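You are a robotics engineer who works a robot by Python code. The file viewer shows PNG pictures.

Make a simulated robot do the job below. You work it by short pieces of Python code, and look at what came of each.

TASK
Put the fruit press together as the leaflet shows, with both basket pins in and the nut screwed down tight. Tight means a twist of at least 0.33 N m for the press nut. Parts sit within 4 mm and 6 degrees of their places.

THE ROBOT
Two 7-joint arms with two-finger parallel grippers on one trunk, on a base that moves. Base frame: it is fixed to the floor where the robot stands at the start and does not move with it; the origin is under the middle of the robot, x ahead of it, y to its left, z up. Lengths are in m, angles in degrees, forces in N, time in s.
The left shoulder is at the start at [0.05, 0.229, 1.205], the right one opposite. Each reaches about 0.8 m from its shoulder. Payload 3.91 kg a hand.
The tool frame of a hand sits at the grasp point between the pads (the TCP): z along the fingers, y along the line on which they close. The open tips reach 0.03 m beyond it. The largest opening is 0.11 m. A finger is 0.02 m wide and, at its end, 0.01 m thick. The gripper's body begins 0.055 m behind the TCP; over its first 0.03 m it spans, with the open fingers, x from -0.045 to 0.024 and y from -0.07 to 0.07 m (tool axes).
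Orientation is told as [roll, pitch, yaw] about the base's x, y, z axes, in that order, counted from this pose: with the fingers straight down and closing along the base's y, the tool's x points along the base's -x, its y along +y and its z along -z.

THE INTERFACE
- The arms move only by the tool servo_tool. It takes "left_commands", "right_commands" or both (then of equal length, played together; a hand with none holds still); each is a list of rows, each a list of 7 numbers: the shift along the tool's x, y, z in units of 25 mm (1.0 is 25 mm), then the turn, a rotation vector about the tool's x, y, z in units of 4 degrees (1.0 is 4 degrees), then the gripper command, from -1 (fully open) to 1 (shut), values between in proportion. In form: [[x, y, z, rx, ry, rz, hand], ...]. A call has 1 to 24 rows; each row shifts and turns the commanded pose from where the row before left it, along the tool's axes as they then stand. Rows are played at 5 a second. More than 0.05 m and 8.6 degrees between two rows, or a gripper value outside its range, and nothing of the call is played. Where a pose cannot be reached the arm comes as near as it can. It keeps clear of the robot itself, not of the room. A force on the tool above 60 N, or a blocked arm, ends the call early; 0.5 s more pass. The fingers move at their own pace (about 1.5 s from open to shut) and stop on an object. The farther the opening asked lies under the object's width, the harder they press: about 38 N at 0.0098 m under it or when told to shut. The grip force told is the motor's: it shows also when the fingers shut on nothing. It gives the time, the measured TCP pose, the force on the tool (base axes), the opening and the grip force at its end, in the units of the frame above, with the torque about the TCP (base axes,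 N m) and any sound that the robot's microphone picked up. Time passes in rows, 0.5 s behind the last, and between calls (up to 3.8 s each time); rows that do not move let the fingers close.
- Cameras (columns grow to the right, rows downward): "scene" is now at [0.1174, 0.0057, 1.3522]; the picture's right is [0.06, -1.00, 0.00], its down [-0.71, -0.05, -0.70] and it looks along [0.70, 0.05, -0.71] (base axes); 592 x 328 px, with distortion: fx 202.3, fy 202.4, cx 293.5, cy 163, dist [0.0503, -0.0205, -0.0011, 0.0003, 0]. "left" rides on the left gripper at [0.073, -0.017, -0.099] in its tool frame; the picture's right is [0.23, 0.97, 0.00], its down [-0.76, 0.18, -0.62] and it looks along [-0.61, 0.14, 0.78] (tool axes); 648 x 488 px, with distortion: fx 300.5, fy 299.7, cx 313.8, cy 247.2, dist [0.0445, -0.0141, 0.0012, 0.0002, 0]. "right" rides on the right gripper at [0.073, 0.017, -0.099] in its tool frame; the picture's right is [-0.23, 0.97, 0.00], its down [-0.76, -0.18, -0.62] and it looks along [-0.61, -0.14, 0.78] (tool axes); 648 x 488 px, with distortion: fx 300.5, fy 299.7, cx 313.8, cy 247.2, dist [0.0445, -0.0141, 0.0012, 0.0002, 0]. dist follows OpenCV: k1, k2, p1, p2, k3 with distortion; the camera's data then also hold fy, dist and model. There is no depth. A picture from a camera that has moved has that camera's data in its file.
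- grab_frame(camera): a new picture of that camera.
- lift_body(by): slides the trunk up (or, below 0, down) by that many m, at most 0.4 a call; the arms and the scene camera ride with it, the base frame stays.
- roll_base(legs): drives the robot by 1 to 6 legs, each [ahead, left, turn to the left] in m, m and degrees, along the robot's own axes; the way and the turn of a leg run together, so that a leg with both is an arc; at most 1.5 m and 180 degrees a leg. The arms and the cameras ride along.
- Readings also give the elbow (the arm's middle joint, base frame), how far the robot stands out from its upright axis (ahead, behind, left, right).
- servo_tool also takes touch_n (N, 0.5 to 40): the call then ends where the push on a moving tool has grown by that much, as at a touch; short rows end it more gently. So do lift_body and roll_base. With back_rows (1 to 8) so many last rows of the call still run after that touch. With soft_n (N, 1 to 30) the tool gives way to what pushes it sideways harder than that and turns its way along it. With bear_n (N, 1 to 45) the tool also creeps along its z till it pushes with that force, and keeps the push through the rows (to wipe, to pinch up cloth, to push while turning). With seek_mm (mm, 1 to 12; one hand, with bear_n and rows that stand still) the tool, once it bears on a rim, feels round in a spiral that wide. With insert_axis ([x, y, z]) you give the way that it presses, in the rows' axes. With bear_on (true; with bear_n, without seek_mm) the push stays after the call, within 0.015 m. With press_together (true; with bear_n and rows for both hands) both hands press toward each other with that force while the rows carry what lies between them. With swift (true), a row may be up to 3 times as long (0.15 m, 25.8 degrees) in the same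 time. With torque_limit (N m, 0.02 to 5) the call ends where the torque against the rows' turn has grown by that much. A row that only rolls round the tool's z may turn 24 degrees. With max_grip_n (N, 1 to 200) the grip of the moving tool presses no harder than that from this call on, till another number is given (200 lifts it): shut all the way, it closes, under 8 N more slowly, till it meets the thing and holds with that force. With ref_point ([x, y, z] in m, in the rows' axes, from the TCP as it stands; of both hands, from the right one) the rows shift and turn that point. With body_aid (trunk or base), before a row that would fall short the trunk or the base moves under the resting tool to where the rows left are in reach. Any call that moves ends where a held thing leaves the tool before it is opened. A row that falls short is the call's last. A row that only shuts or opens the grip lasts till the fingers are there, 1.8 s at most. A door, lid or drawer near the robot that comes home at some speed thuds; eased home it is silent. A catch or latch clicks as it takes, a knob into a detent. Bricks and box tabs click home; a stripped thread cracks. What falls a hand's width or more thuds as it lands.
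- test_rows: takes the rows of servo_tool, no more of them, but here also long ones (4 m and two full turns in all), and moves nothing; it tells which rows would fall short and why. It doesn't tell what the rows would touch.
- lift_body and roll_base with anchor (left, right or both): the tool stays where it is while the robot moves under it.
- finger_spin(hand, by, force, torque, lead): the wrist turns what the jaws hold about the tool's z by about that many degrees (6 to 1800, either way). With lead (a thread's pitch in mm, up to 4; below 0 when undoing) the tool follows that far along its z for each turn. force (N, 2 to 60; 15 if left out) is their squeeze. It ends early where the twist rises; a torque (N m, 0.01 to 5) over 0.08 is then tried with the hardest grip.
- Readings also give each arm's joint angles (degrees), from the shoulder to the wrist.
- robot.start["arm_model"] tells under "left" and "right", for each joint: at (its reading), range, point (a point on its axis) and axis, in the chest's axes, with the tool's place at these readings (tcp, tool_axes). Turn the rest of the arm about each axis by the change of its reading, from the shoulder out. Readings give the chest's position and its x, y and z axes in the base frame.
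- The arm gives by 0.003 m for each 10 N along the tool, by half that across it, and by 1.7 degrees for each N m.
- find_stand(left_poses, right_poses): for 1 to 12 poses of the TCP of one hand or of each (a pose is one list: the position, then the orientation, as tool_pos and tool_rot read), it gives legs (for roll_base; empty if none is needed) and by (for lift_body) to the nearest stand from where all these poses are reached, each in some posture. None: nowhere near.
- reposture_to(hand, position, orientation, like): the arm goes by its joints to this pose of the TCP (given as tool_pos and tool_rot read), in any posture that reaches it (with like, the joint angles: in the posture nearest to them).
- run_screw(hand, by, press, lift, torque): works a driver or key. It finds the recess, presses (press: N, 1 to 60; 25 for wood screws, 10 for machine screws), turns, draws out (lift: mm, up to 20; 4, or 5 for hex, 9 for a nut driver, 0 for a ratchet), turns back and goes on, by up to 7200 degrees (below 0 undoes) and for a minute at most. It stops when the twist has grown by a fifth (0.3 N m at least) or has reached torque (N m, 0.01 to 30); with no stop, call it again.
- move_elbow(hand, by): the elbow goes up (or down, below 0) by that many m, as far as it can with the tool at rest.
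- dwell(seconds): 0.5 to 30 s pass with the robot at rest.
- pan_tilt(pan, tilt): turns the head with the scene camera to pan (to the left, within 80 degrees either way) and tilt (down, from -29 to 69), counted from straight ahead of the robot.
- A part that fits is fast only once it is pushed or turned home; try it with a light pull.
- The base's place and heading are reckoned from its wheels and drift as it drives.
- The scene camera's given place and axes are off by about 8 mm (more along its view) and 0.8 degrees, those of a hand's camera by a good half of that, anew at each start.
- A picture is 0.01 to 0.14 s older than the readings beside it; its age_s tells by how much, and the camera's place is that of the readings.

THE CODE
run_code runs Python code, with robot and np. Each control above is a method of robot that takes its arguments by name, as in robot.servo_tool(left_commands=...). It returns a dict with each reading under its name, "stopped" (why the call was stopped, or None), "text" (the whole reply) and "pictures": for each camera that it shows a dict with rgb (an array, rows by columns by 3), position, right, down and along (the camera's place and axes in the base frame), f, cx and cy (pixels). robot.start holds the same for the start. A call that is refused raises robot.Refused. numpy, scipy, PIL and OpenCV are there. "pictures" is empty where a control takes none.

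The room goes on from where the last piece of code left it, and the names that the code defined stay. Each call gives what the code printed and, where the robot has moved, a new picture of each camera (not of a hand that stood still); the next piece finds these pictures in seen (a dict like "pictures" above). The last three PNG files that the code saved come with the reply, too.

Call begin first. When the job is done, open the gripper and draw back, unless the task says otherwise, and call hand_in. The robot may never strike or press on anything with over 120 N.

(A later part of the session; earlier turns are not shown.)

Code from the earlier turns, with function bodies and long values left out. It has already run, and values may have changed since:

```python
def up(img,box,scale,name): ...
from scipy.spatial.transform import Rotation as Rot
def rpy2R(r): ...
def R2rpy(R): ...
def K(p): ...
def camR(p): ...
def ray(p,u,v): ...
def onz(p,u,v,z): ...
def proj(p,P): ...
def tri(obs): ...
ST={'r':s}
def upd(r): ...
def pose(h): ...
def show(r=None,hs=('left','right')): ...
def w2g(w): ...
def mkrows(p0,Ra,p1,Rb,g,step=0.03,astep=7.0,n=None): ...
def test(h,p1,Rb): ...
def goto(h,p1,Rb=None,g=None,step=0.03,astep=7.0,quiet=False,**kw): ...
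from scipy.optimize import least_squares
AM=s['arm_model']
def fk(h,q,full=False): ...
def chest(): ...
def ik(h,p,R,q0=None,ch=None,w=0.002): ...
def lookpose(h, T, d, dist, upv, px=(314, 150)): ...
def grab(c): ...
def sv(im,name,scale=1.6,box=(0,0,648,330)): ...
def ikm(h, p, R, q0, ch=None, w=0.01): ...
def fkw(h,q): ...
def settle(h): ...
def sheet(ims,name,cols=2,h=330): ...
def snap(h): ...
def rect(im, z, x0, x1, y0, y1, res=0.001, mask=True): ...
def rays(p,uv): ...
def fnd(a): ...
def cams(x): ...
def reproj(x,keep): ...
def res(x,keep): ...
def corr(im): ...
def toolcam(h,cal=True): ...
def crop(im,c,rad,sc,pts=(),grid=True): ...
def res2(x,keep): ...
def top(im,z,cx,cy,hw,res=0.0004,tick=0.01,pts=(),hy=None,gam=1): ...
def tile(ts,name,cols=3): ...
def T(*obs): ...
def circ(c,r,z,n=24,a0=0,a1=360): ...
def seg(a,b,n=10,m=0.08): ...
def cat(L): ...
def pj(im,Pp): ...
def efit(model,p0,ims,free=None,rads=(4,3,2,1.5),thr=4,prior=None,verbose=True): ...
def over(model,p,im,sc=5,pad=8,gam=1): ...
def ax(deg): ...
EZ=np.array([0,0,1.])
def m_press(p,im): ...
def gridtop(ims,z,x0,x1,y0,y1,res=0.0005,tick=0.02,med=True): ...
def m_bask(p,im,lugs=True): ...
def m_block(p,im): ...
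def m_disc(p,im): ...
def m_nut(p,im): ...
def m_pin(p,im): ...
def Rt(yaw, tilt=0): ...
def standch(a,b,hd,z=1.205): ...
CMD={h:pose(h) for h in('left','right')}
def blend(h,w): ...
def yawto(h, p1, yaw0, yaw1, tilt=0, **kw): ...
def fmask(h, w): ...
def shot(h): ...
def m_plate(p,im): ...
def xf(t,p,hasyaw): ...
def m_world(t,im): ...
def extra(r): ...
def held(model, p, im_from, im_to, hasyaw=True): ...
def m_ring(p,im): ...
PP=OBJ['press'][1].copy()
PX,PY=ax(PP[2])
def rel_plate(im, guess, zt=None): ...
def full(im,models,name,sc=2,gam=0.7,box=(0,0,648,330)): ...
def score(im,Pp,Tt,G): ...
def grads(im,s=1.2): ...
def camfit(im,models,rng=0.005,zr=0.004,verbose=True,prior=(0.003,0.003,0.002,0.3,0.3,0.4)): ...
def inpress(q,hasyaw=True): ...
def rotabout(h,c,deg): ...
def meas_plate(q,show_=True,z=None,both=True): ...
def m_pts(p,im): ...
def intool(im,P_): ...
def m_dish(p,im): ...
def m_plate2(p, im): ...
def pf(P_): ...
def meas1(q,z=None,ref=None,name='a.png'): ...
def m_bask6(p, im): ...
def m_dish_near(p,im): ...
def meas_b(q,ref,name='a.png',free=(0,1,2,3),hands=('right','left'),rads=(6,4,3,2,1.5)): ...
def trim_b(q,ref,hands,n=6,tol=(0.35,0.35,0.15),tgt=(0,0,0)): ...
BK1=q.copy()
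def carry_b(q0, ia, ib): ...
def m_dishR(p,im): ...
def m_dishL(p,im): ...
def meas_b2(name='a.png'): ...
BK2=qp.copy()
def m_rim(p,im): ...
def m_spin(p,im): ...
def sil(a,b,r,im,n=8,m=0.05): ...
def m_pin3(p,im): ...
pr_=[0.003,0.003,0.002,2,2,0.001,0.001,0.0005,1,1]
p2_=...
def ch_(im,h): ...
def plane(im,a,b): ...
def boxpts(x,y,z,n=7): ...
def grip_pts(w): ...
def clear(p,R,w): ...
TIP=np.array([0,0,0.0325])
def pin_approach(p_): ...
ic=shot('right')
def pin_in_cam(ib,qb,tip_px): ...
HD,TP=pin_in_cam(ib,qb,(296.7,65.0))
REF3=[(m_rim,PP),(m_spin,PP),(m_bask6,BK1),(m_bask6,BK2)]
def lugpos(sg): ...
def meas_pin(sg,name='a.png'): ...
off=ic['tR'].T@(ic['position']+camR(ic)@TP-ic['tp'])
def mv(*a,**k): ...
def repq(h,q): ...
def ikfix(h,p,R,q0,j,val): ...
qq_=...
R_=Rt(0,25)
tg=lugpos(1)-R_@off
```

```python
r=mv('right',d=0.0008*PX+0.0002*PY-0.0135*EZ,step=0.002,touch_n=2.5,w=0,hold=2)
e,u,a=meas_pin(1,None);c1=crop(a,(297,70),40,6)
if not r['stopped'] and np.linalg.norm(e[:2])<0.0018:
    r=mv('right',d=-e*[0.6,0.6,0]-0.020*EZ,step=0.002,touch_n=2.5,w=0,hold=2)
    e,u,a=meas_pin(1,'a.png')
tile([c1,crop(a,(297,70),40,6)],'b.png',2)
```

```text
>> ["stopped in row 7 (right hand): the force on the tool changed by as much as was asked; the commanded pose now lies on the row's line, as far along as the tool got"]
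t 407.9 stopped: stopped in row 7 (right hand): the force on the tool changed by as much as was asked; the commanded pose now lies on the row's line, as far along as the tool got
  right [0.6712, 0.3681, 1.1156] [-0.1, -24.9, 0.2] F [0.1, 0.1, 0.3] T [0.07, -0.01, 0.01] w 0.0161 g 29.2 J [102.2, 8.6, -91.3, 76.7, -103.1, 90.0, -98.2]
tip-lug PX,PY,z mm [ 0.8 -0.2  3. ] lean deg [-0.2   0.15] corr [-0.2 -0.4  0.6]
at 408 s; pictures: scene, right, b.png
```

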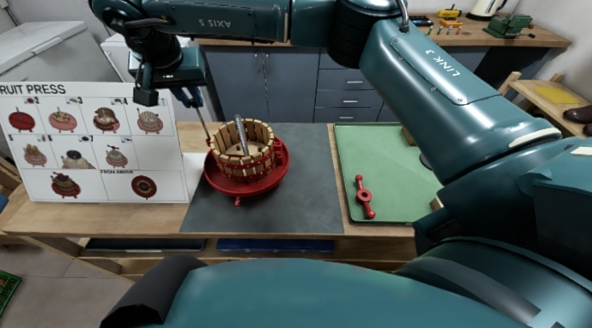

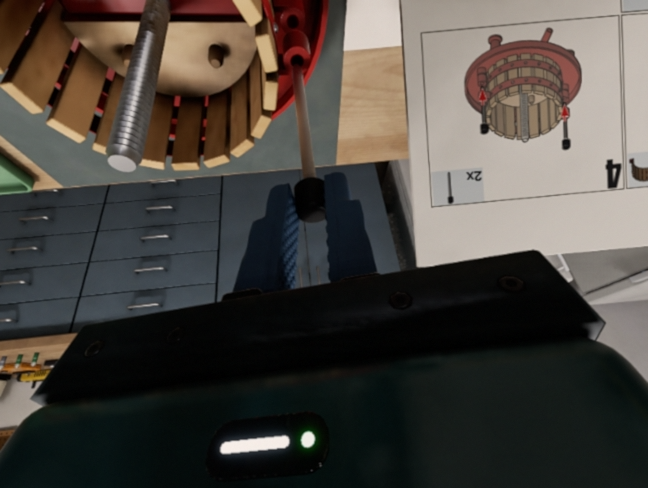

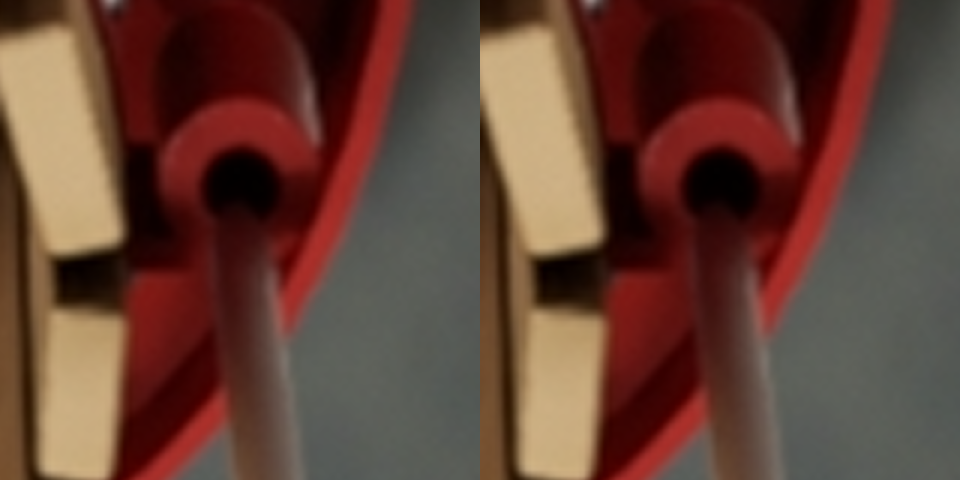

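```python
mv('right',d=[0,0,0.002],w=0,quiet=True)
print(ikm('left',[0.52,0.50,1.03],Rt(-36,32),ST['r']['left_joint angles']))
mv('left',[0.46,0.53,1.10],Rt(-30,20),quiet=True)
mv('left',[0.52,0.50,1.03],Rt(-36,32),step=0.015)
b=camfit(shot('left'),[(m_dishL,PP),(m_bask6,BK1),(m_bask6,BK2),(m_spin,PP)],rng=0.003,zr=0.003)
e,u,a=meas_pin(1,None);hd=a['position']+camR(a)@HD;tp=a['position']+camR(a)@TP
def m_shaft(p,im):
    t=np.array(p[:3]);u=np.array([np.radians(p[3]),np.radians(p[4]),-1.]);return sil(t-u*0.012,t-u*0.085,0.0032,im,30)
full(b,[(m_bask6,BK1),(m_bask6,BK2),(m_shaft,[*tp,np.degrees(u[0]),np.degrees(u[1])])],'a.png',4,box=(170,90,450,340))
```

```text
(array([  88.,   61.,  -90.,  122.,  -99.,   58., -167.]), 0.0, 0.0, array([0.218, 0.764, 1.196]))
t 412.0 stopped: None
  left [0.5194, 0.5003, 1.0311] [-0.3, -32.0, -36.1] F [0.1, -0.4, 0.5] T [-0.04, 0.02, 0.03] w 0.11 g 0.0 J [83.8, 61.0, -86.3, 121.6, -99.5, 58.7, -168.4]
camera correction mm/deg [-0.5847  0.718   1.9319  0.2456  0.2791  0.1754]
tip-lug PX,PY,z mm [ 0.8 -0.2  4.9] lean deg [-0.15  0.09] corr [-0.5 -0.8 -1. ]
at 412 s; pictures: scene, left, a.png
```

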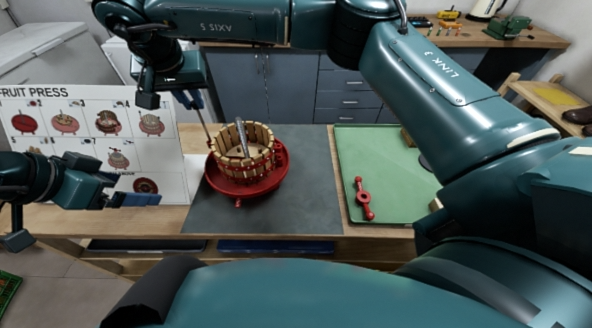

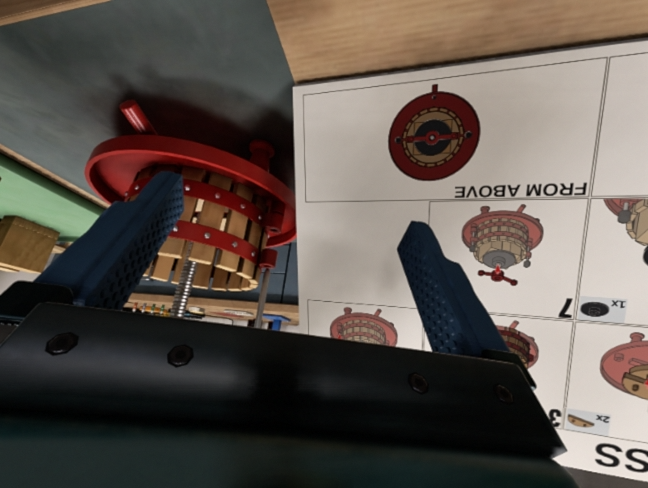

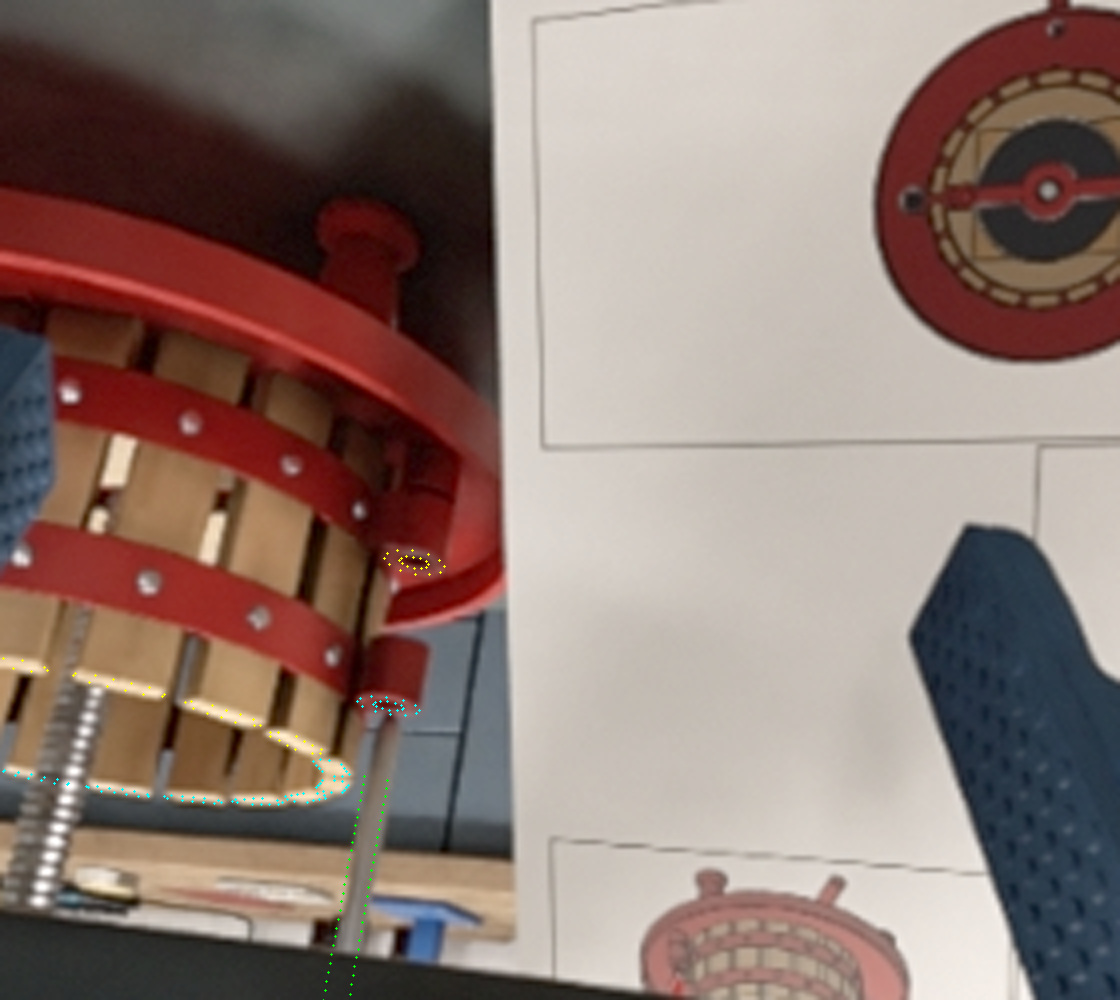

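```python
def gm(im,g=0.55): o=dict(im);o['rgb']=(255*(im['rgb']/255.)**g).astype('u1');return o
L_=lugpos(1)
def zoomat(im,P_,rad,sc,pts=[]): return crop(gm(im),pj(im,np.array([P_]))[0],rad,sc,[((0,255,255),pj(im,np.array(pts)))] if len(pts) else [])
tile([zoomat(b,L_,20,14,[tp,L_]),zoomat(a,L_,20,14,[tp,L_]),crop(gm(ic,1),(296,65),20,14)],'a.png',3)
ps=efit(m_shaft,[*tp,np.degrees(u[0]),np.degrees(u[1])],[a,b],free=[0,1,3,4],rads=(3,2,1.5));print((ps[:3]-L_)*1e3)
```

```text
fit [ 0.6885  0.3657  0.9863  1.1129 -1.1052] n 93 med 0.33
[ 5.5279 -2.92    4.9411]
at 412 s; pictures: a.png
```

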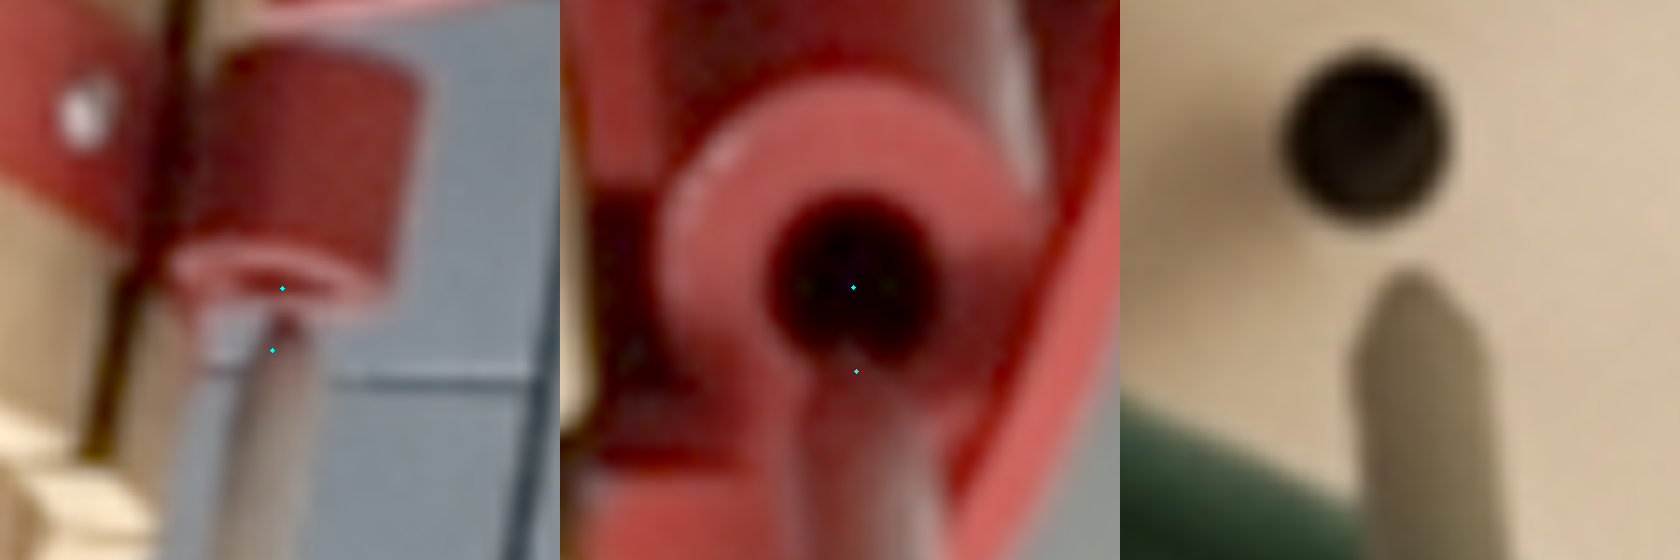

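```python
def uncrop(c,rad,sc,x_,y_): return (int(round(c[0]))-rad+(x_-(sc-1)/2)/sc,int(round(c[1]))-rad+(y_-(sc-1)/2)/sc)
cb=pj(b,np.array([L_]))[0];ca=pj(a,np.array([L_]))[0]
X_,rr=tri([(b,*uncrop(cb,20,14,286,313)),(a,*uncrop(ca,20,14,850-560,360))]);print((X_-L_)*1e3,rr)
X2,rr=tri([(b,*uncrop(cb,20,14,282,283)),(a,*uncrop(ca,20,14,852-560,283))]);print((X2-L_)*1e3,rr)
print(a['position']-L_,b['position']-L_)
```

```text
[ 2.371  -0.8934  1.3449] [0.0, 0.0]
[ 0.0106 -0.0425 -0.4019] [0.0, 0.0]
[-0.1215  0.0186  0.2004] [-0.2672  0.1945  0.0902]
at 412 s; pictures: none, as the robot has not moved
```

```python
dT=camR(a).T@(X_+[0,0,0.0004]-tp);TP=TP+dT;HD=HD+dT
mv('right',d=[-0.0024,0.0009,0.001],w=0,hold=2,quiet=True)
e,u,a=meas_pin(1,None)
if np.linalg.norm(e[:2])>0.0009:
    mv('right',d=-e*[0.7,0.7,0],w=0,hold=2,quiet=True);e,u,a=meas_pin(1,None)
r=mv('right',d=-0.012*EZ,step=0.002,touch_n=3,w=0,hold=2)
e,u,a=meas_pin(1,None);b=camfit(shot('left'),[(m_dishL,PP),(m_bask6,BK1),(m_bask6,BK2),(m_spin,PP)],rng=0.003,zr=0.003)
tile([zoomat(b,L_,30,9),zoomat(a,L_,30,9)],'a.png',2)
```

```text
tip-lug PX,PY,z mm [ 0.1 -0.5  2.5] lean deg [-0.16  0.12] corr [-0.5  0.1 -0. ]
t 414.4 stopped: None
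  right [0.6692, 0.369, 1.1079] [-0.2, -24.9, 0.2] F [-0.5, 0.3, -0.5] T [0.08, 0.02, -0.01] w 0.0161 g 29.3 J [100.7, 8.8, -92.3, 77.8, -104.3, 88.8, -96.9]
tip-lug PX,PY,z mm [  0.3  -0.1 -10.8] lean deg [-0.17  0.08] corr [-0.4 -0.8 -1. ]
camera correction mm/deg [-0.561   0.5574  2.0356  0.2695  0.2642  0.1407]
at 414 s; pictures: scene, right, a.png
```

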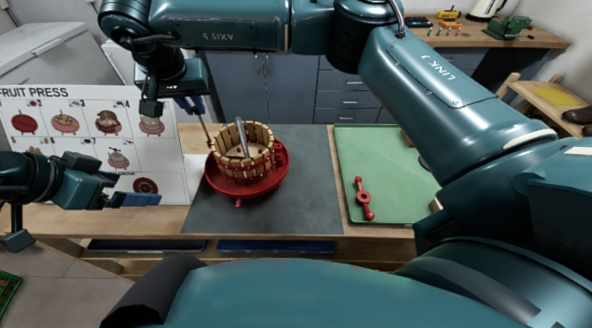

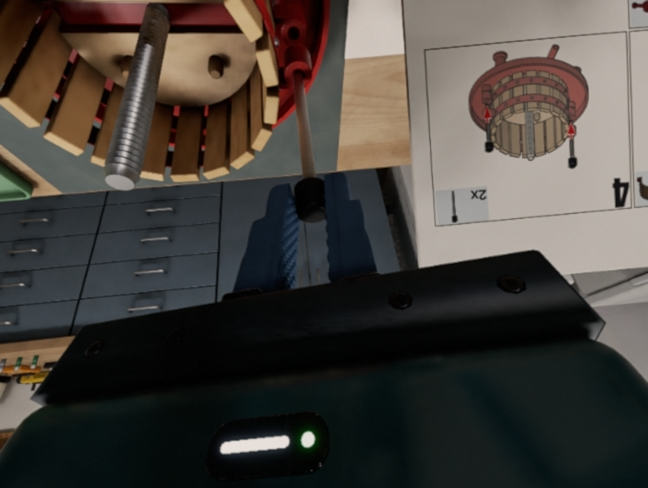

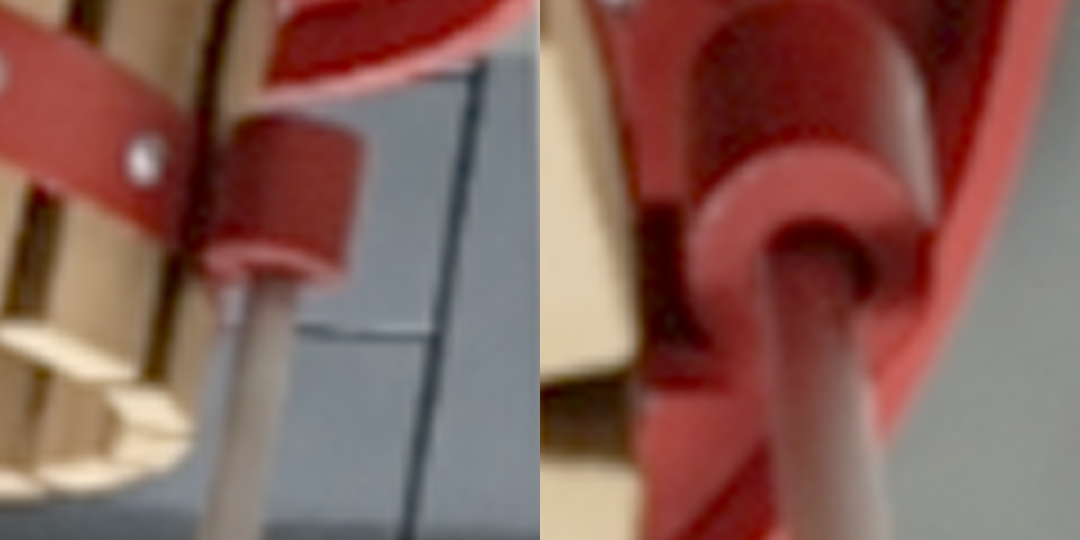

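```python
r=mv('right',d=-0.029*EZ,step=0.003,touch_n=3,w=0,hold=2)
e,u,a=meas_pin(1,None);b=camfit(shot('left'),[(m_dishL,PP),(m_bask6,BK1),(m_bask6,BK2),(m_spin,PP)],rng=0.003,zr=0.003,verbose=False)
c1=[zoomat(b,L_-0.035*EZ,45,6),zoomat(a,L_-0.035*EZ,45,6)]
if not r['stopped']:
    r=mv('right',d=-e*[0.5,0.5,0]-0.032*EZ,step=0.002,touch_n=3,w=0,hold=2)
    e,u,a=meas_pin(1,None);b=camfit(shot('left'),[(m_dishL,PP),(m_bask6,BK1),(m_bask6,BK2),(m_spin,PP)],rng=0.003,zr=0.003,verbose=False)
    c1+=[zoomat(b,L_-0.035*EZ,45,6),zoomat(a,L_-0.035*EZ,45,6)]
tile(c1,'a.png',2)
```

```text
t 417.0 stopped: None
  right [0.669, 0.3692, 1.0777] [-0.2, -24.9, 0.2] F [-0.3, 0.7, -0.2] T [-0.02, -0.01, 0.03] w 0.0161 g 29.5 J [98.2, 8.9, -94.0, 78.7, -106.3, 86.5, -95.3]
tip-lug PX,PY,z mm [  0.3   0.7 -39.1] lean deg [-0.22  0.12] corr [-0.  -0.6 -0. ]
t 421.1 stopped: None
  right [0.6692, 0.3678, 1.0481] [-0.1, -24.8, 0.2] F [-0.2, 0.5, -0.4] T [0.03, 0.08, 0.0] w 0.0161 g 29.5 J [95.5, 9.2, -95.9, 79.4, -108.5, 83.9, -93.8]
tip-lug PX,PY,z mm [ -0.5  -0.3 -70.6] lean deg [-0.35  0.11] corr [-0.4 -0.7 -1.2]
at 421 s; pictures: scene, right, a.png
```

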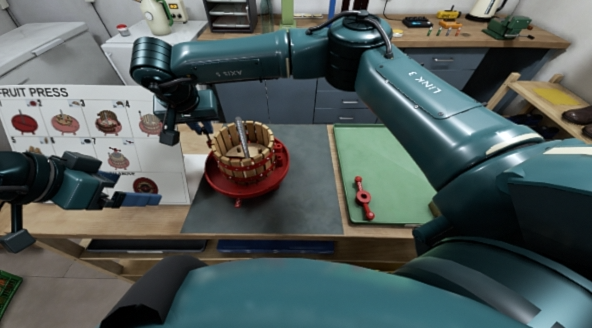

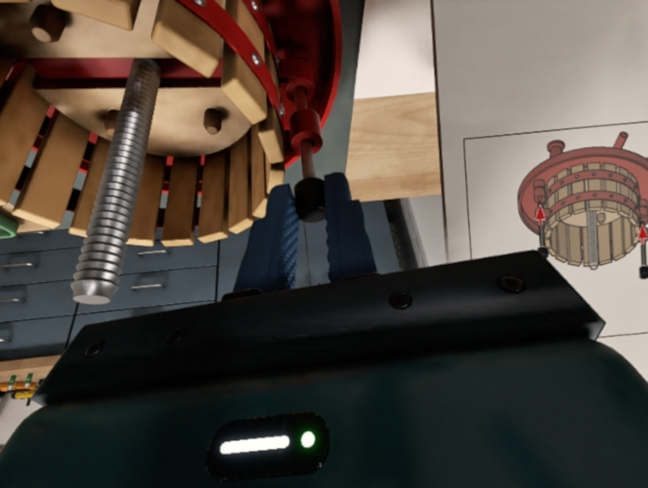

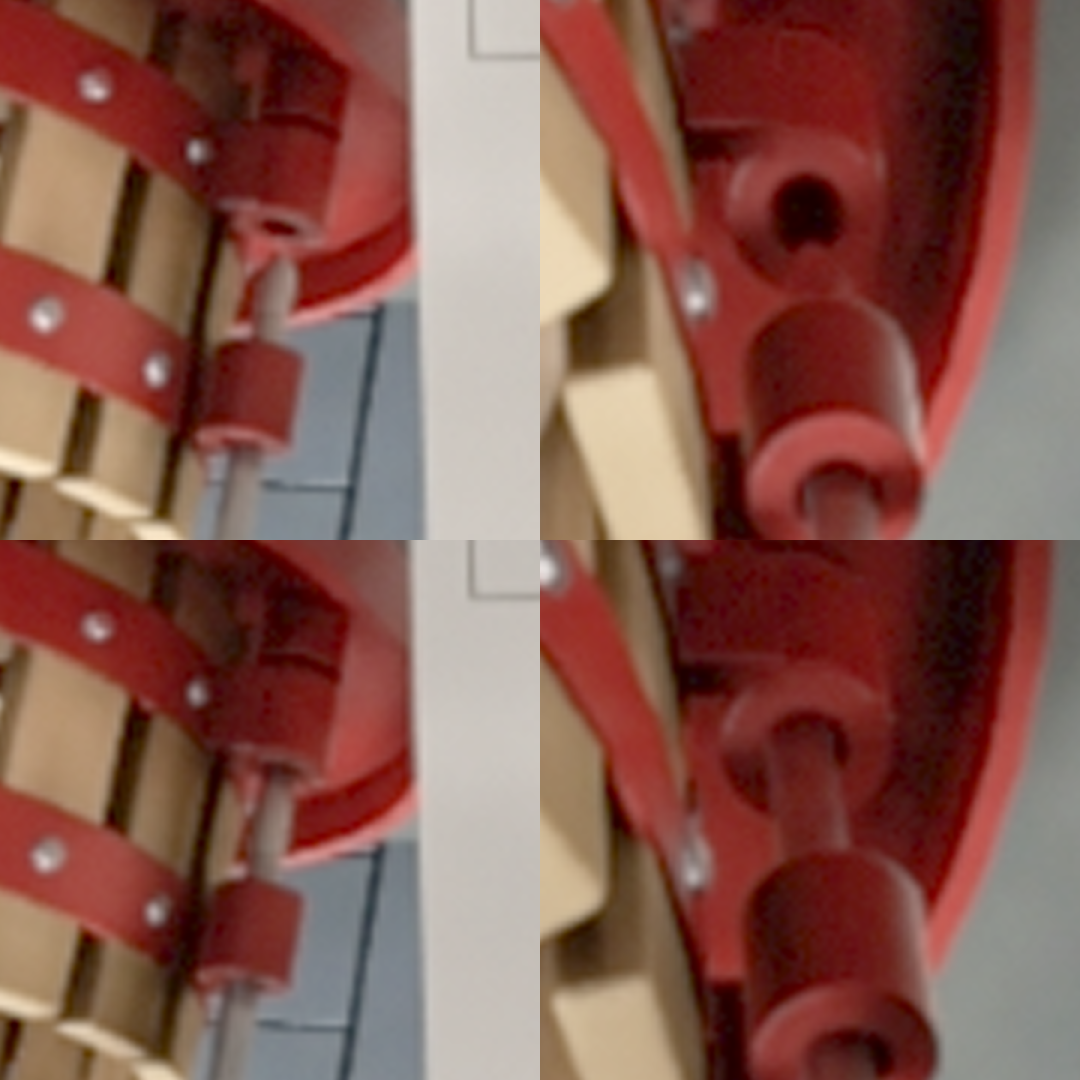

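```python
r=mv('right',d=-0.015*EZ,step=0.001,touch_n=4,w=0,hold=2)
e,u,a=meas_pin(1,'a.png');print(clear(*pose('right'),0.016))
```

```text
>> ["stopped in row 13 (right hand): the force on the tool changed by as much as was asked; the commanded pose now lies on the row's line, as far along as the tool got"]
t 424.1 stopped: stopped in row 13 (right hand): the force on the tool changed by as much as was asked; the commanded pose now lies on the row's line, as far along as the tool got
  right [0.6684, 0.3688, 1.0387] [-0.3, -25.0, 0.2] F [0.4, 0.6, 0.4] T [0.03, -0.03, 0.01] w 0.0161 g 29.4 J [94.8, 9.0, -96.5, 79.4, -109.3, 83.4, -93.4]
tip-lug PX,PY,z mm [  0.    0.  -78.8] lean deg [-0.1   0.05] corr [-0.5 -0.7 -0.6]
{'body': (28, 30, 81), 'box': (34, 71, 101), 'cam': (87, 99, 89), 'wrist': (72, 94, 129), 'fing': (29, 55, 8)}
at 424 s; pictures: scene, right, a.png
```

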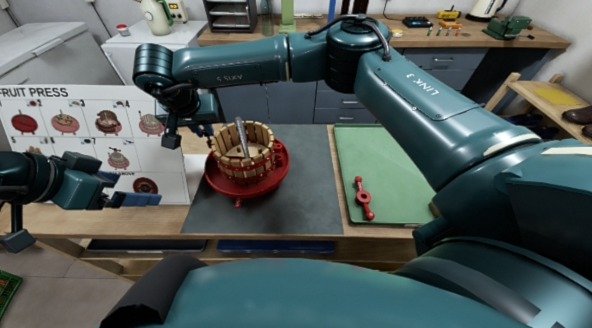

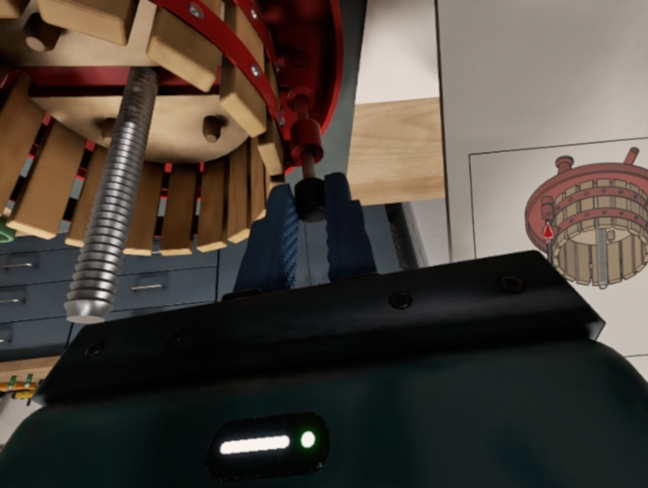

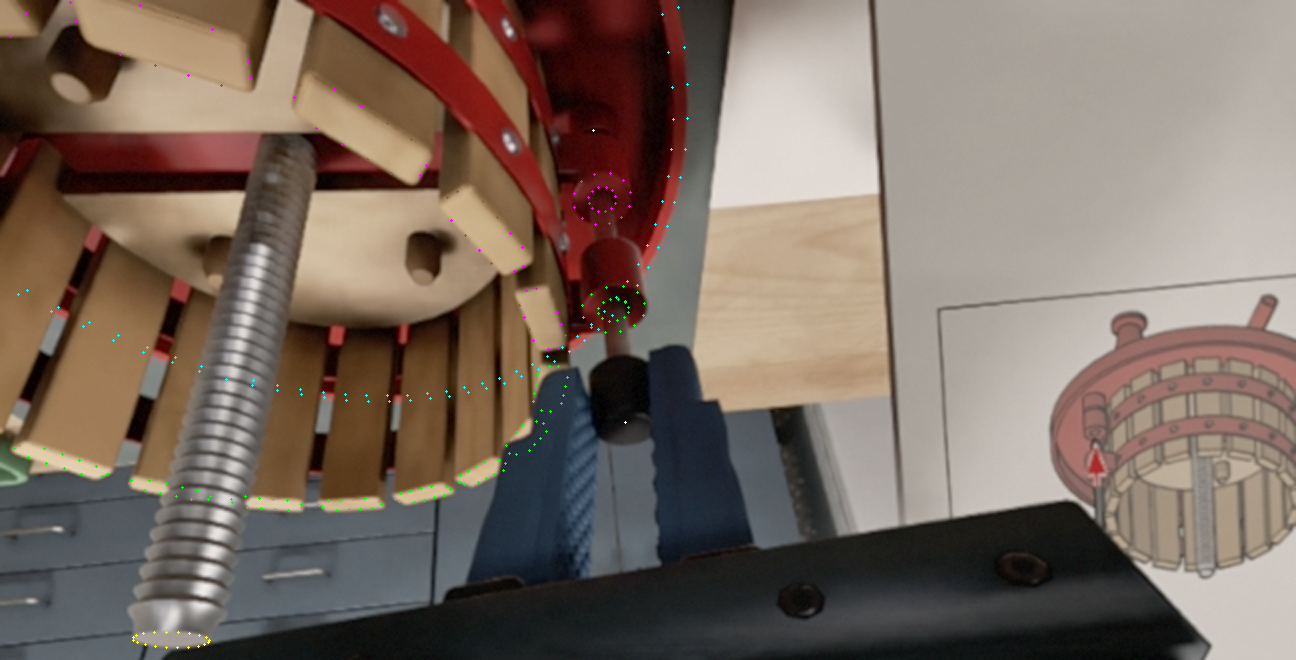

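```python
mv('right',g=w2g(0.03),hold=4)
mv('right',d=[-0.014,0,0.03],step=0.006,quiet=True)
mv('right',d=[-0.04,0,0.06],quiet=True)
i_=camfit(shot('right'),REF3,verbose=False);full(i_,REF3,'b.png')
mv('left',[0.46,0.53,1.10],Rt(-25,15),quiet=True)
mv('right',[0.55,0.22,1.14],Rt(-20,10),quiet=True)
mv('right',[0.62,-0.03,1.10],Rt(-90,0))
mv('right',[0.50,-0.25,1.08],Rt(-130,5))
```

```text
t 425.5 stopped: None
  right [0.6677, 0.3691, 1.0377] [-0.3, -25.0, 0.2] F [-0.3, -0.5, -0.9] T [-0.03, 0.02, 0.0] w 0.0301 g 0.1 J [94.8, 9.0, -96.5, 79.6, -109.3, 83.4, -93.2]
   !! off by [-0.0009 -0.0007  0.0039]
t 434.2 stopped: None
  right [0.6215, -0.0293, 1.1007] [-0.2, 0.4, -90.4] F [0.8, -0.2, 1.1] T [0.0, -0.01, 0.0] w 0.0301 g 0.0 J [99.5, 73.6, -86.3, 105.5, -83.5, 101.6, -42.6]
t 437.0 stopped: None
  right [0.4978, -0.2515, 1.0776] [0.0, -5.0, -129.7] F [0.7, -0.3, -0.1] T [0.02, 0.03, 0.0] w 0.0301 g 0.1 J [97.0, 110.4, -83.7, 109.2, -91.2, 106.8, -37.8]
at 437 s; pictures: scene, right, left, b.png
```

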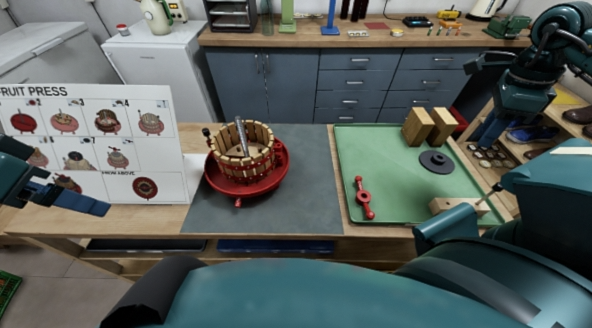

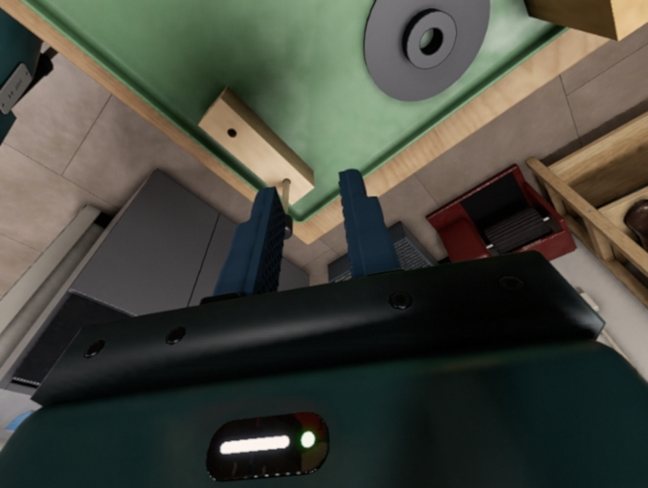

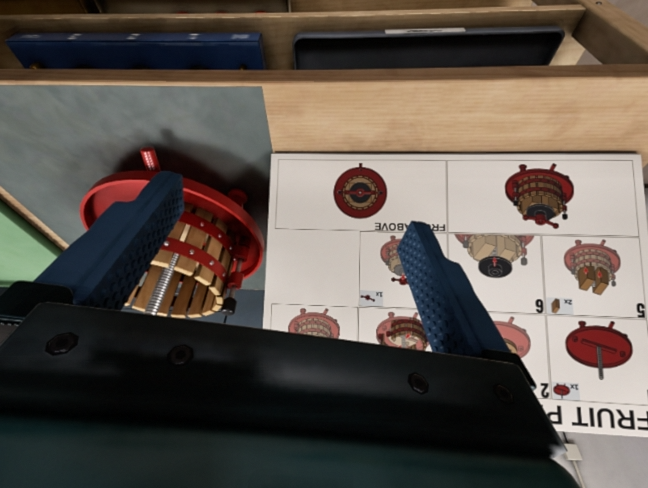

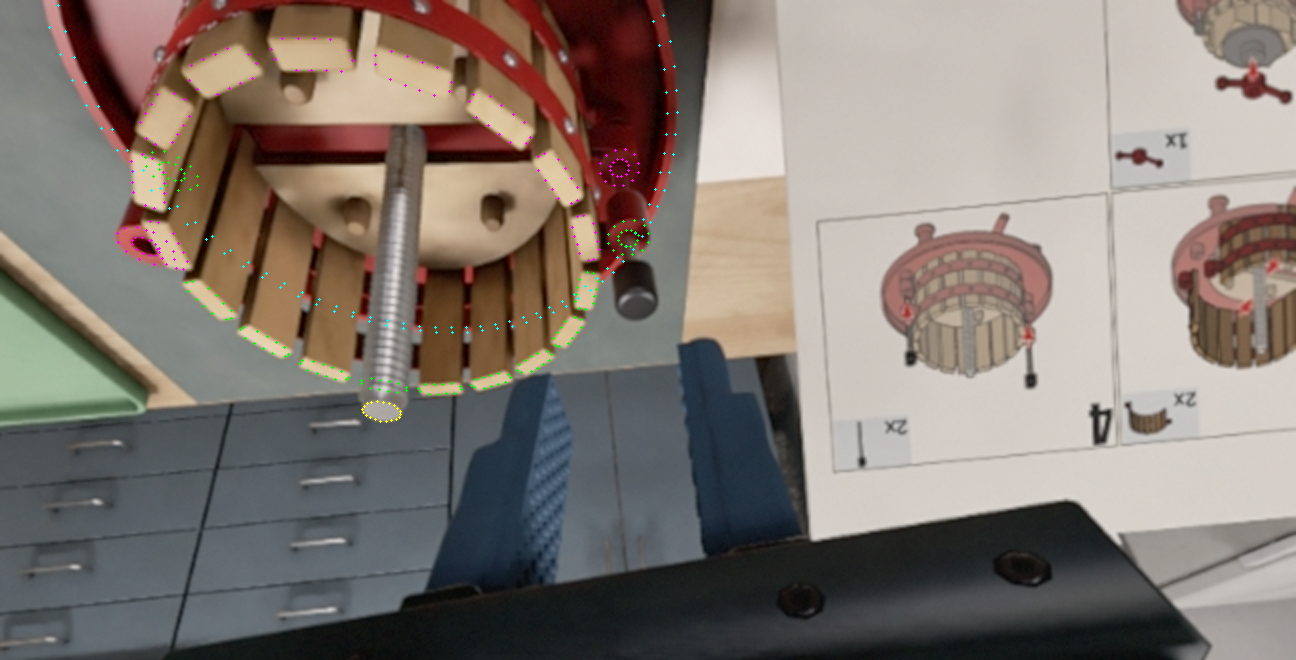

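```python
for yw in(-150,-100,-60,-40,-230):
    R_=Rt(yw,25);tcp=np.r_[p2_[:2],p2_[2]-0.013]-R_@TIP
    print(yw,ikfix('right',tcp,R_,[95,120,-85,115,-85,95,-140-yw*0.8],0,90),ikfix('right',tcp+0.06*EZ,R_,[95,120,-85,115,-85,95,-140-yw*0.8],0,90))
```

```text
-150 (array([  90. ,  113.2,  -97.6,  112. , -100.1,  106.9,  -17.2]), np.float64(0.0)) (array([ 88.2, 114.3, -85.5, 112.9, -96.1, 115. , -19. ]), np.float64(0.00195))
-100 (array([  90. ,  123.9,  -98.8,  129.4, -117.1,   96. ,  -59.5]), np.float64(0.0)) (array([  90. ,  124.3,  -85.7,  129.9, -109.5,  105.3,  -63.5]), np.float64(0.0))
-60 (array([  90. ,  138.4,  -99.6,  135.7, -121.3,   76.4, -103.6]), np.float64(0.0)) (array([  90. ,  138.9,  -85.4,  136.2, -110.4,   85.3, -107.9]), np.float64(0.0))
-40 (array([  90. ,  144.7,  -99.4,  134.3, -115.4,   66.1, -130.5]), np.float64(0.0)) (array([  90. ,  145.1,  -85.5,  134.8, -104.5,   75.4, -134.1]), np.float64(0.0))
-230 (array([ 90. , 116.2, -97.3,  91.8, -74.1, 101.9,  40.7]), np.float64(0.0)) (array([ 90. , 116.6, -86.5,  92.2, -72.8, 112.2,  43.9]), np.float64(0.0))
at 437 s; pictures: none, as the robot has not moved
```

```python
def pin_approach(p_,yw):
    R_=Rt(yw,25);tcp=np.r_[p_[:2],0.9807-0.013]-R_@TIP
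    mv('right',tcp+0.06*EZ,R_,g=w2g(0.045),quiet=True)
    mv('right',tcp+0.028*EZ,step=0.01,hold=2)
    im=shot('right');q=efit(m_pin3,p_,[im],free=[0,1],rads=(6,4,3,2),prior=pr_)
    print('head top in tool',intool(im,q[:3]),'wanted',TIP+R_.T@np.array([0,0,0.013-0.028]))
    tile([over(m_pin3,q,im,sc=8,pad=30,gam=0.7)],'a.png',1);return im,q
p2_[2]=0.9807;p2_[3:5]=0
im,q=pin_approach(p2_,-100)
```

```text
t 439.7 stopped: None
  right [0.4212, -0.2705, 1.024] [-0.2, -24.9, -99.8] F [-0.1, -0.6, -0.7] T [0.01, 0.0, 0.0] w 0.0449 g 0.0 J [74.6, 124.9, -83.0, 129.7, -108.3, 92.8, -59.2]
fit [ 0.4178 -0.283   0.9807  0.      0.      0.0079  0.0086  0.0033  0.036
  0.08  ] n 49 med 0.16
head top in tool [ 0.0061 -0.0005  0.0454] wanted [0.0063 0.     0.0461]
at 440 s; pictures: scene, right, a.png
```

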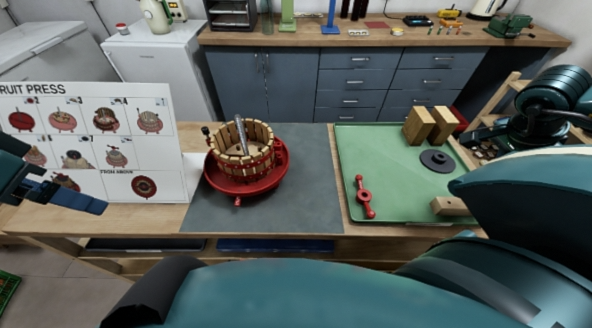

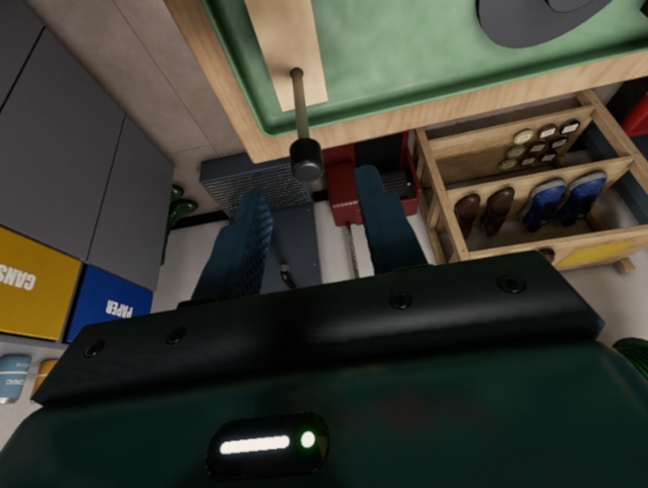

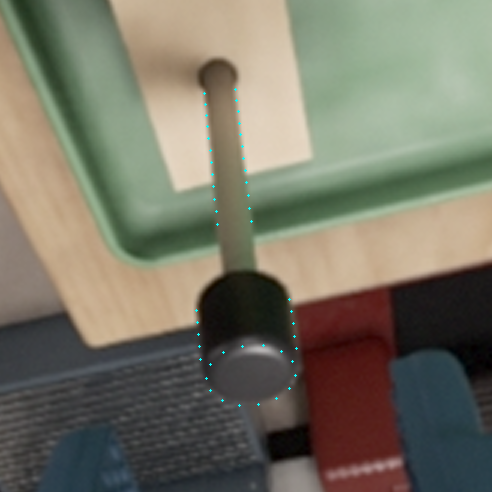

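```python
ic1=ic;TP1,HD1=TP.copy(),HD.copy()
mv('right',d=[0,0,-0.027],step=0.005,touch_n=3,hold=2)
mv('right',g=w2g(0.003),max_grip_n=30,hold=6)
ib=shot('right');qb=efit(m_pin3,q,[ib],free=[0,1],rads=(6,4,3,2),prior=pr_)
r=mv('right',d=[0,0,0.055],step=0.004,touch_n=5,hold=2)
mv('right',[0.50,-0.20,1.06],Rt(-80,25),step=0.015)
ic=shot('right')
tile([crop(gm(i_,0.8),(305,140),100,4) for i_ in(ic1,ic)]+[crop(i_,(296,65),20,14) for i_ in(ic1,ic)],'a.png',2)
```

```text
t 441.5 stopped: None
  right [0.4209, -0.2707, 0.9972] [-0.2, -24.8, -99.7] F [0.7, -1.1, 0.4] T [-0.02, 0.02, 0.01] w 0.0449 g 0.1 J [73.0, 123.6, -87.9, 129.1, -111.6, 88.1, -56.8]
t 444.1 stopped: None
  right [0.4214, -0.27, 0.9978] [0.1, -24.8, -100.0] F [-0.2, -1.2, 0.3] T [-0.01, 0.0, 0.01] w 0.0158 g 29.5 J [73.0, 123.8, -87.9, 129.3, -111.7, 87.9, -56.6]
fit [ 0.4187 -0.2828  0.9807  0.      0.      0.0079  0.0086  0.0033  0.036
  0.08  ] n 31 med 0.17
t 447.5 stopped: None
  right [0.423, -0.2708, 1.0539] [0.1, -24.8, -100.0] F [0.2, -0.3, -0.5] T [-0.02, 0.0, -0.04] w 0.0158 g 29.1 J [76.1, 125.6, -77.7, 129.3, -105.0, 97.6, -61.9]
t 449.8 stopped: None
  right [0.4992, -0.1989, 1.0587] [0.2, -25.3, -80.2] F [-0.4, -0.4, -0.7] T [-0.01, 0.0, 0.02] w 0.0158 g 28.8 J [72.9, 108.9, -70.3, 130.7, -106.4, 100.1, -64.7]
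at 450 s; pictures: scene, right, a.png
```

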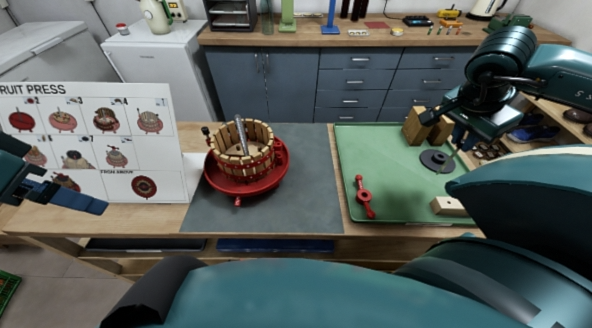

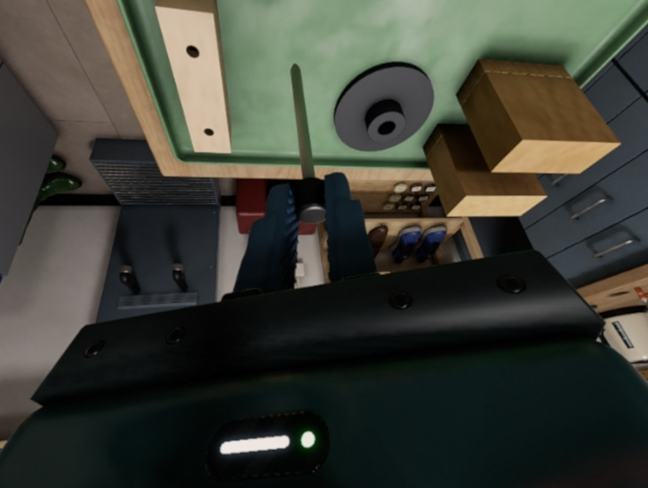

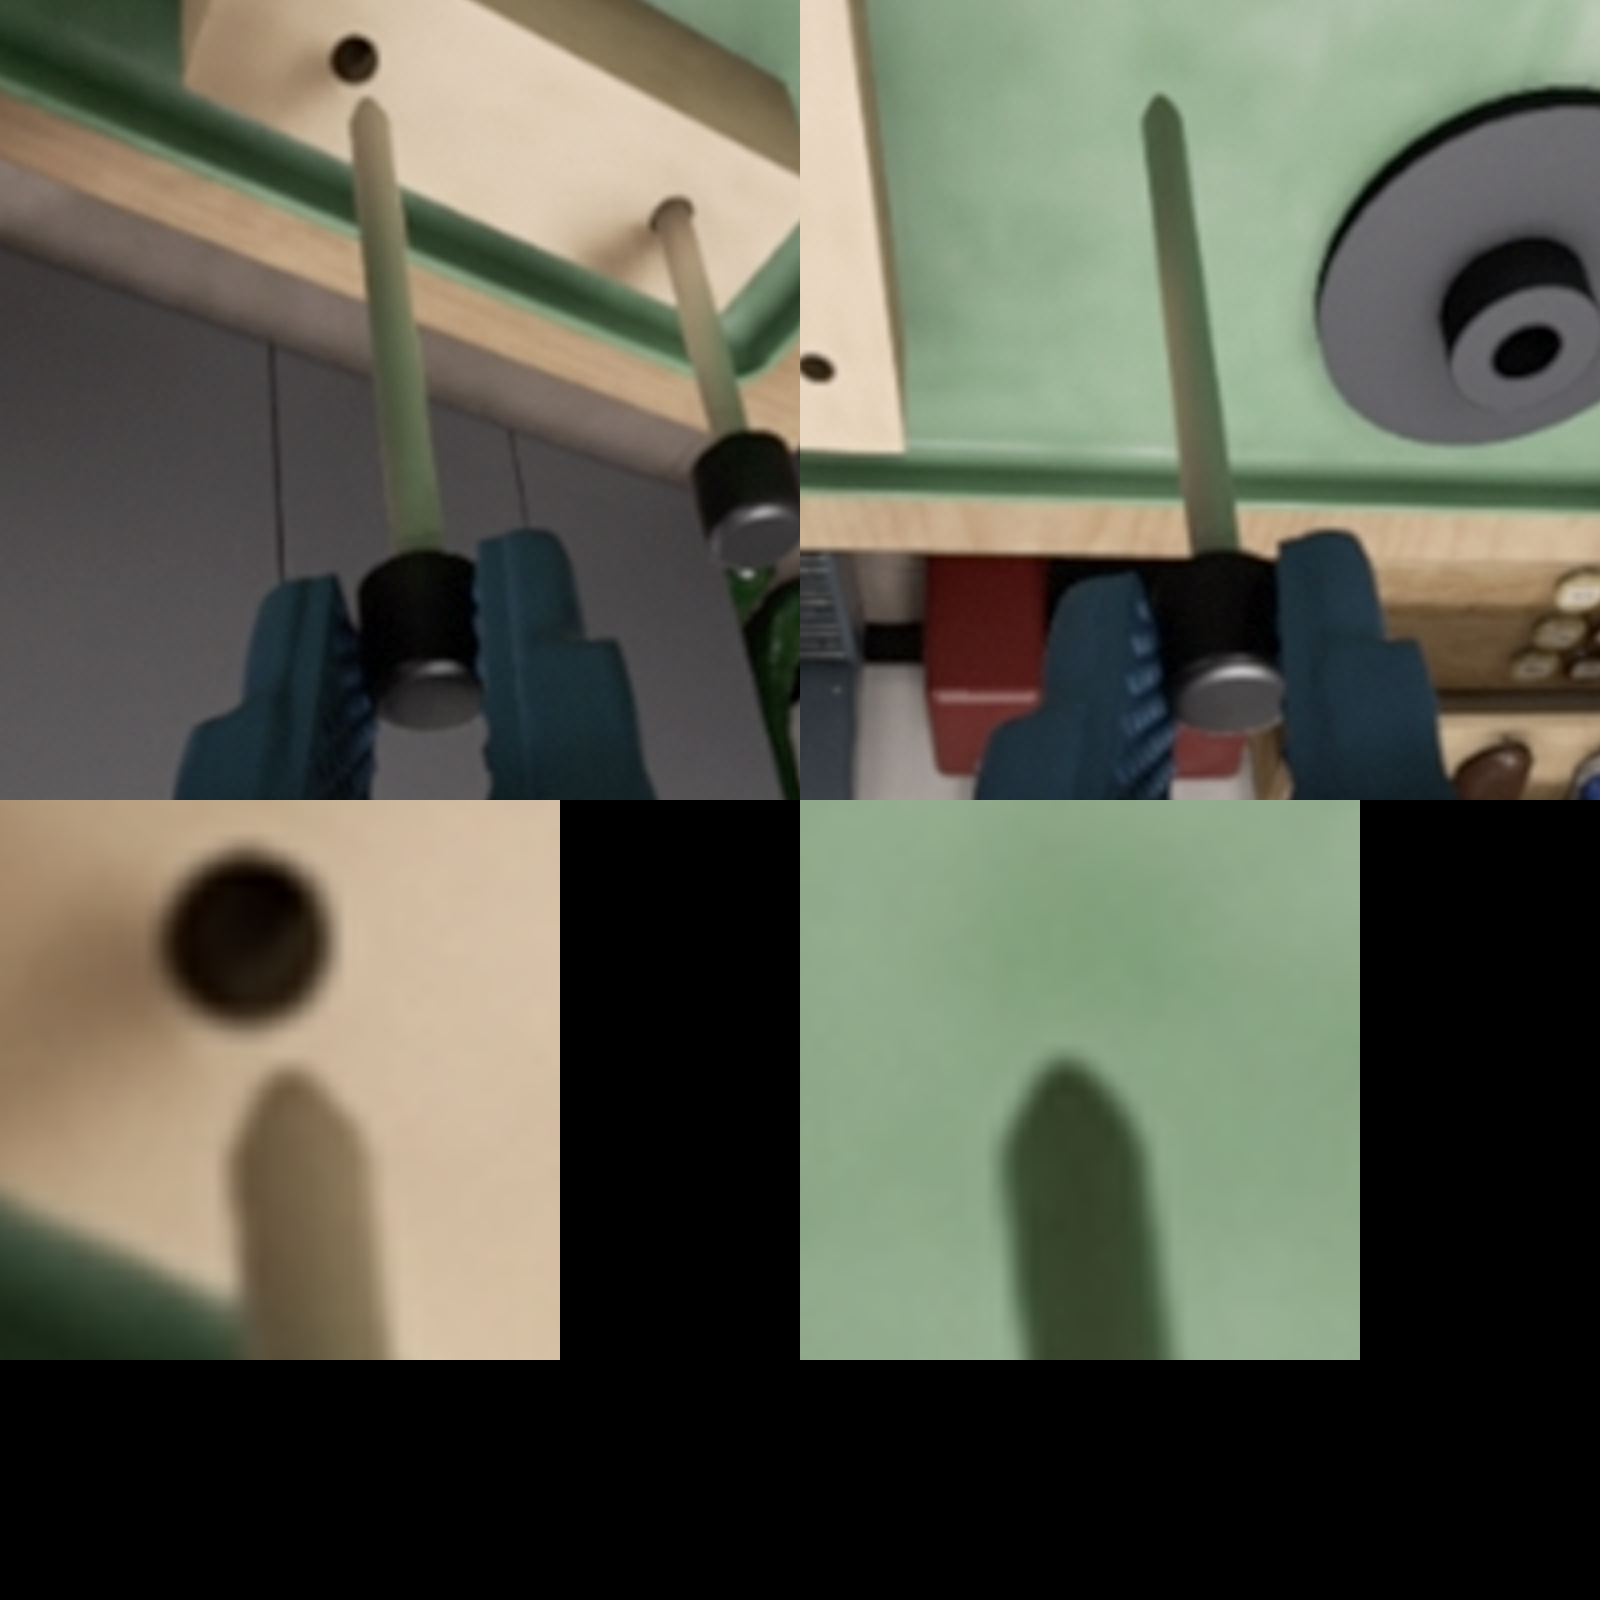

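```python
TP=TP1+np.array([-1.8,-0.9,0])/300*TP1[2];HD=HD1+np.array([0.4,0.6,0])/300*HD1[2]
mv('right',[0.61,-0.08,1.06],Rt(-50,25),step=0.02)
assert ST['r']['right_joint angles'][0]>50
R_=Rt(-15,25)
mv('right',[0.60,0.05,1.15],R_)
i_=shot('right');off=i_['tR'].T@(i_['position']+camR(i_)@TP-i_['tp'])
tg=lugpos(-1)-R_@off;print(clear(tg-0.079*EZ,R_,0.03))
mv('right',tg+0.04*EZ,R_,step=0.015,quiet=True)
mv('right',tg+0.008*EZ,R_,step=0.005,hold=2)
e,u,a=meas_pin(-1)
```

```text
t 452.2 stopped: None
  right [0.6089, -0.0787, 1.0603] [-0.1, -24.9, -49.9] F [0.8, 0.0, -0.4] T [0.0, 0.01, -0.01] w 0.0158 g 29.5 J [72.7, 80.7, -65.9, 122.7, -113.2, 103.5, -78.7]
t 454.1 stopped: None
  right [0.5994, 0.0502, 1.1486] [-0.3, -25.1, -14.8] F [-0.3, -0.6, -0.5] T [0.02, 0.0, 0.01] w 0.0158 g 29.1 J [89.3, 64.1, -65.2, 126.1, -102.2, 109.4, -95.3]
{'body': (172, 40, 81), 'box': (220, 73, 101), 'cam': (209, 96, 91), 'wrist': (208, 104, 134), 'fing': (204, 50, 8)}
t 458.6 stopped: None
  right [0.6204, 0.1921, 1.1255] [0.2, -24.9, -15.1] F [-0.4, 0.5, -0.4] T [-0.02, -0.01, -0.01] w 0.0158 g 29.6 J [102.9, 38.5, -88.5, 112.2, -101.7, 100.2, -79.4]
tip-lug PX,PY,z mm [0.9 1.1 7.6] lean deg [-0.34 -0.24] corr [-0.  -0.1 -0.3]
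at 459 s; pictures: scene, right, a.png
```

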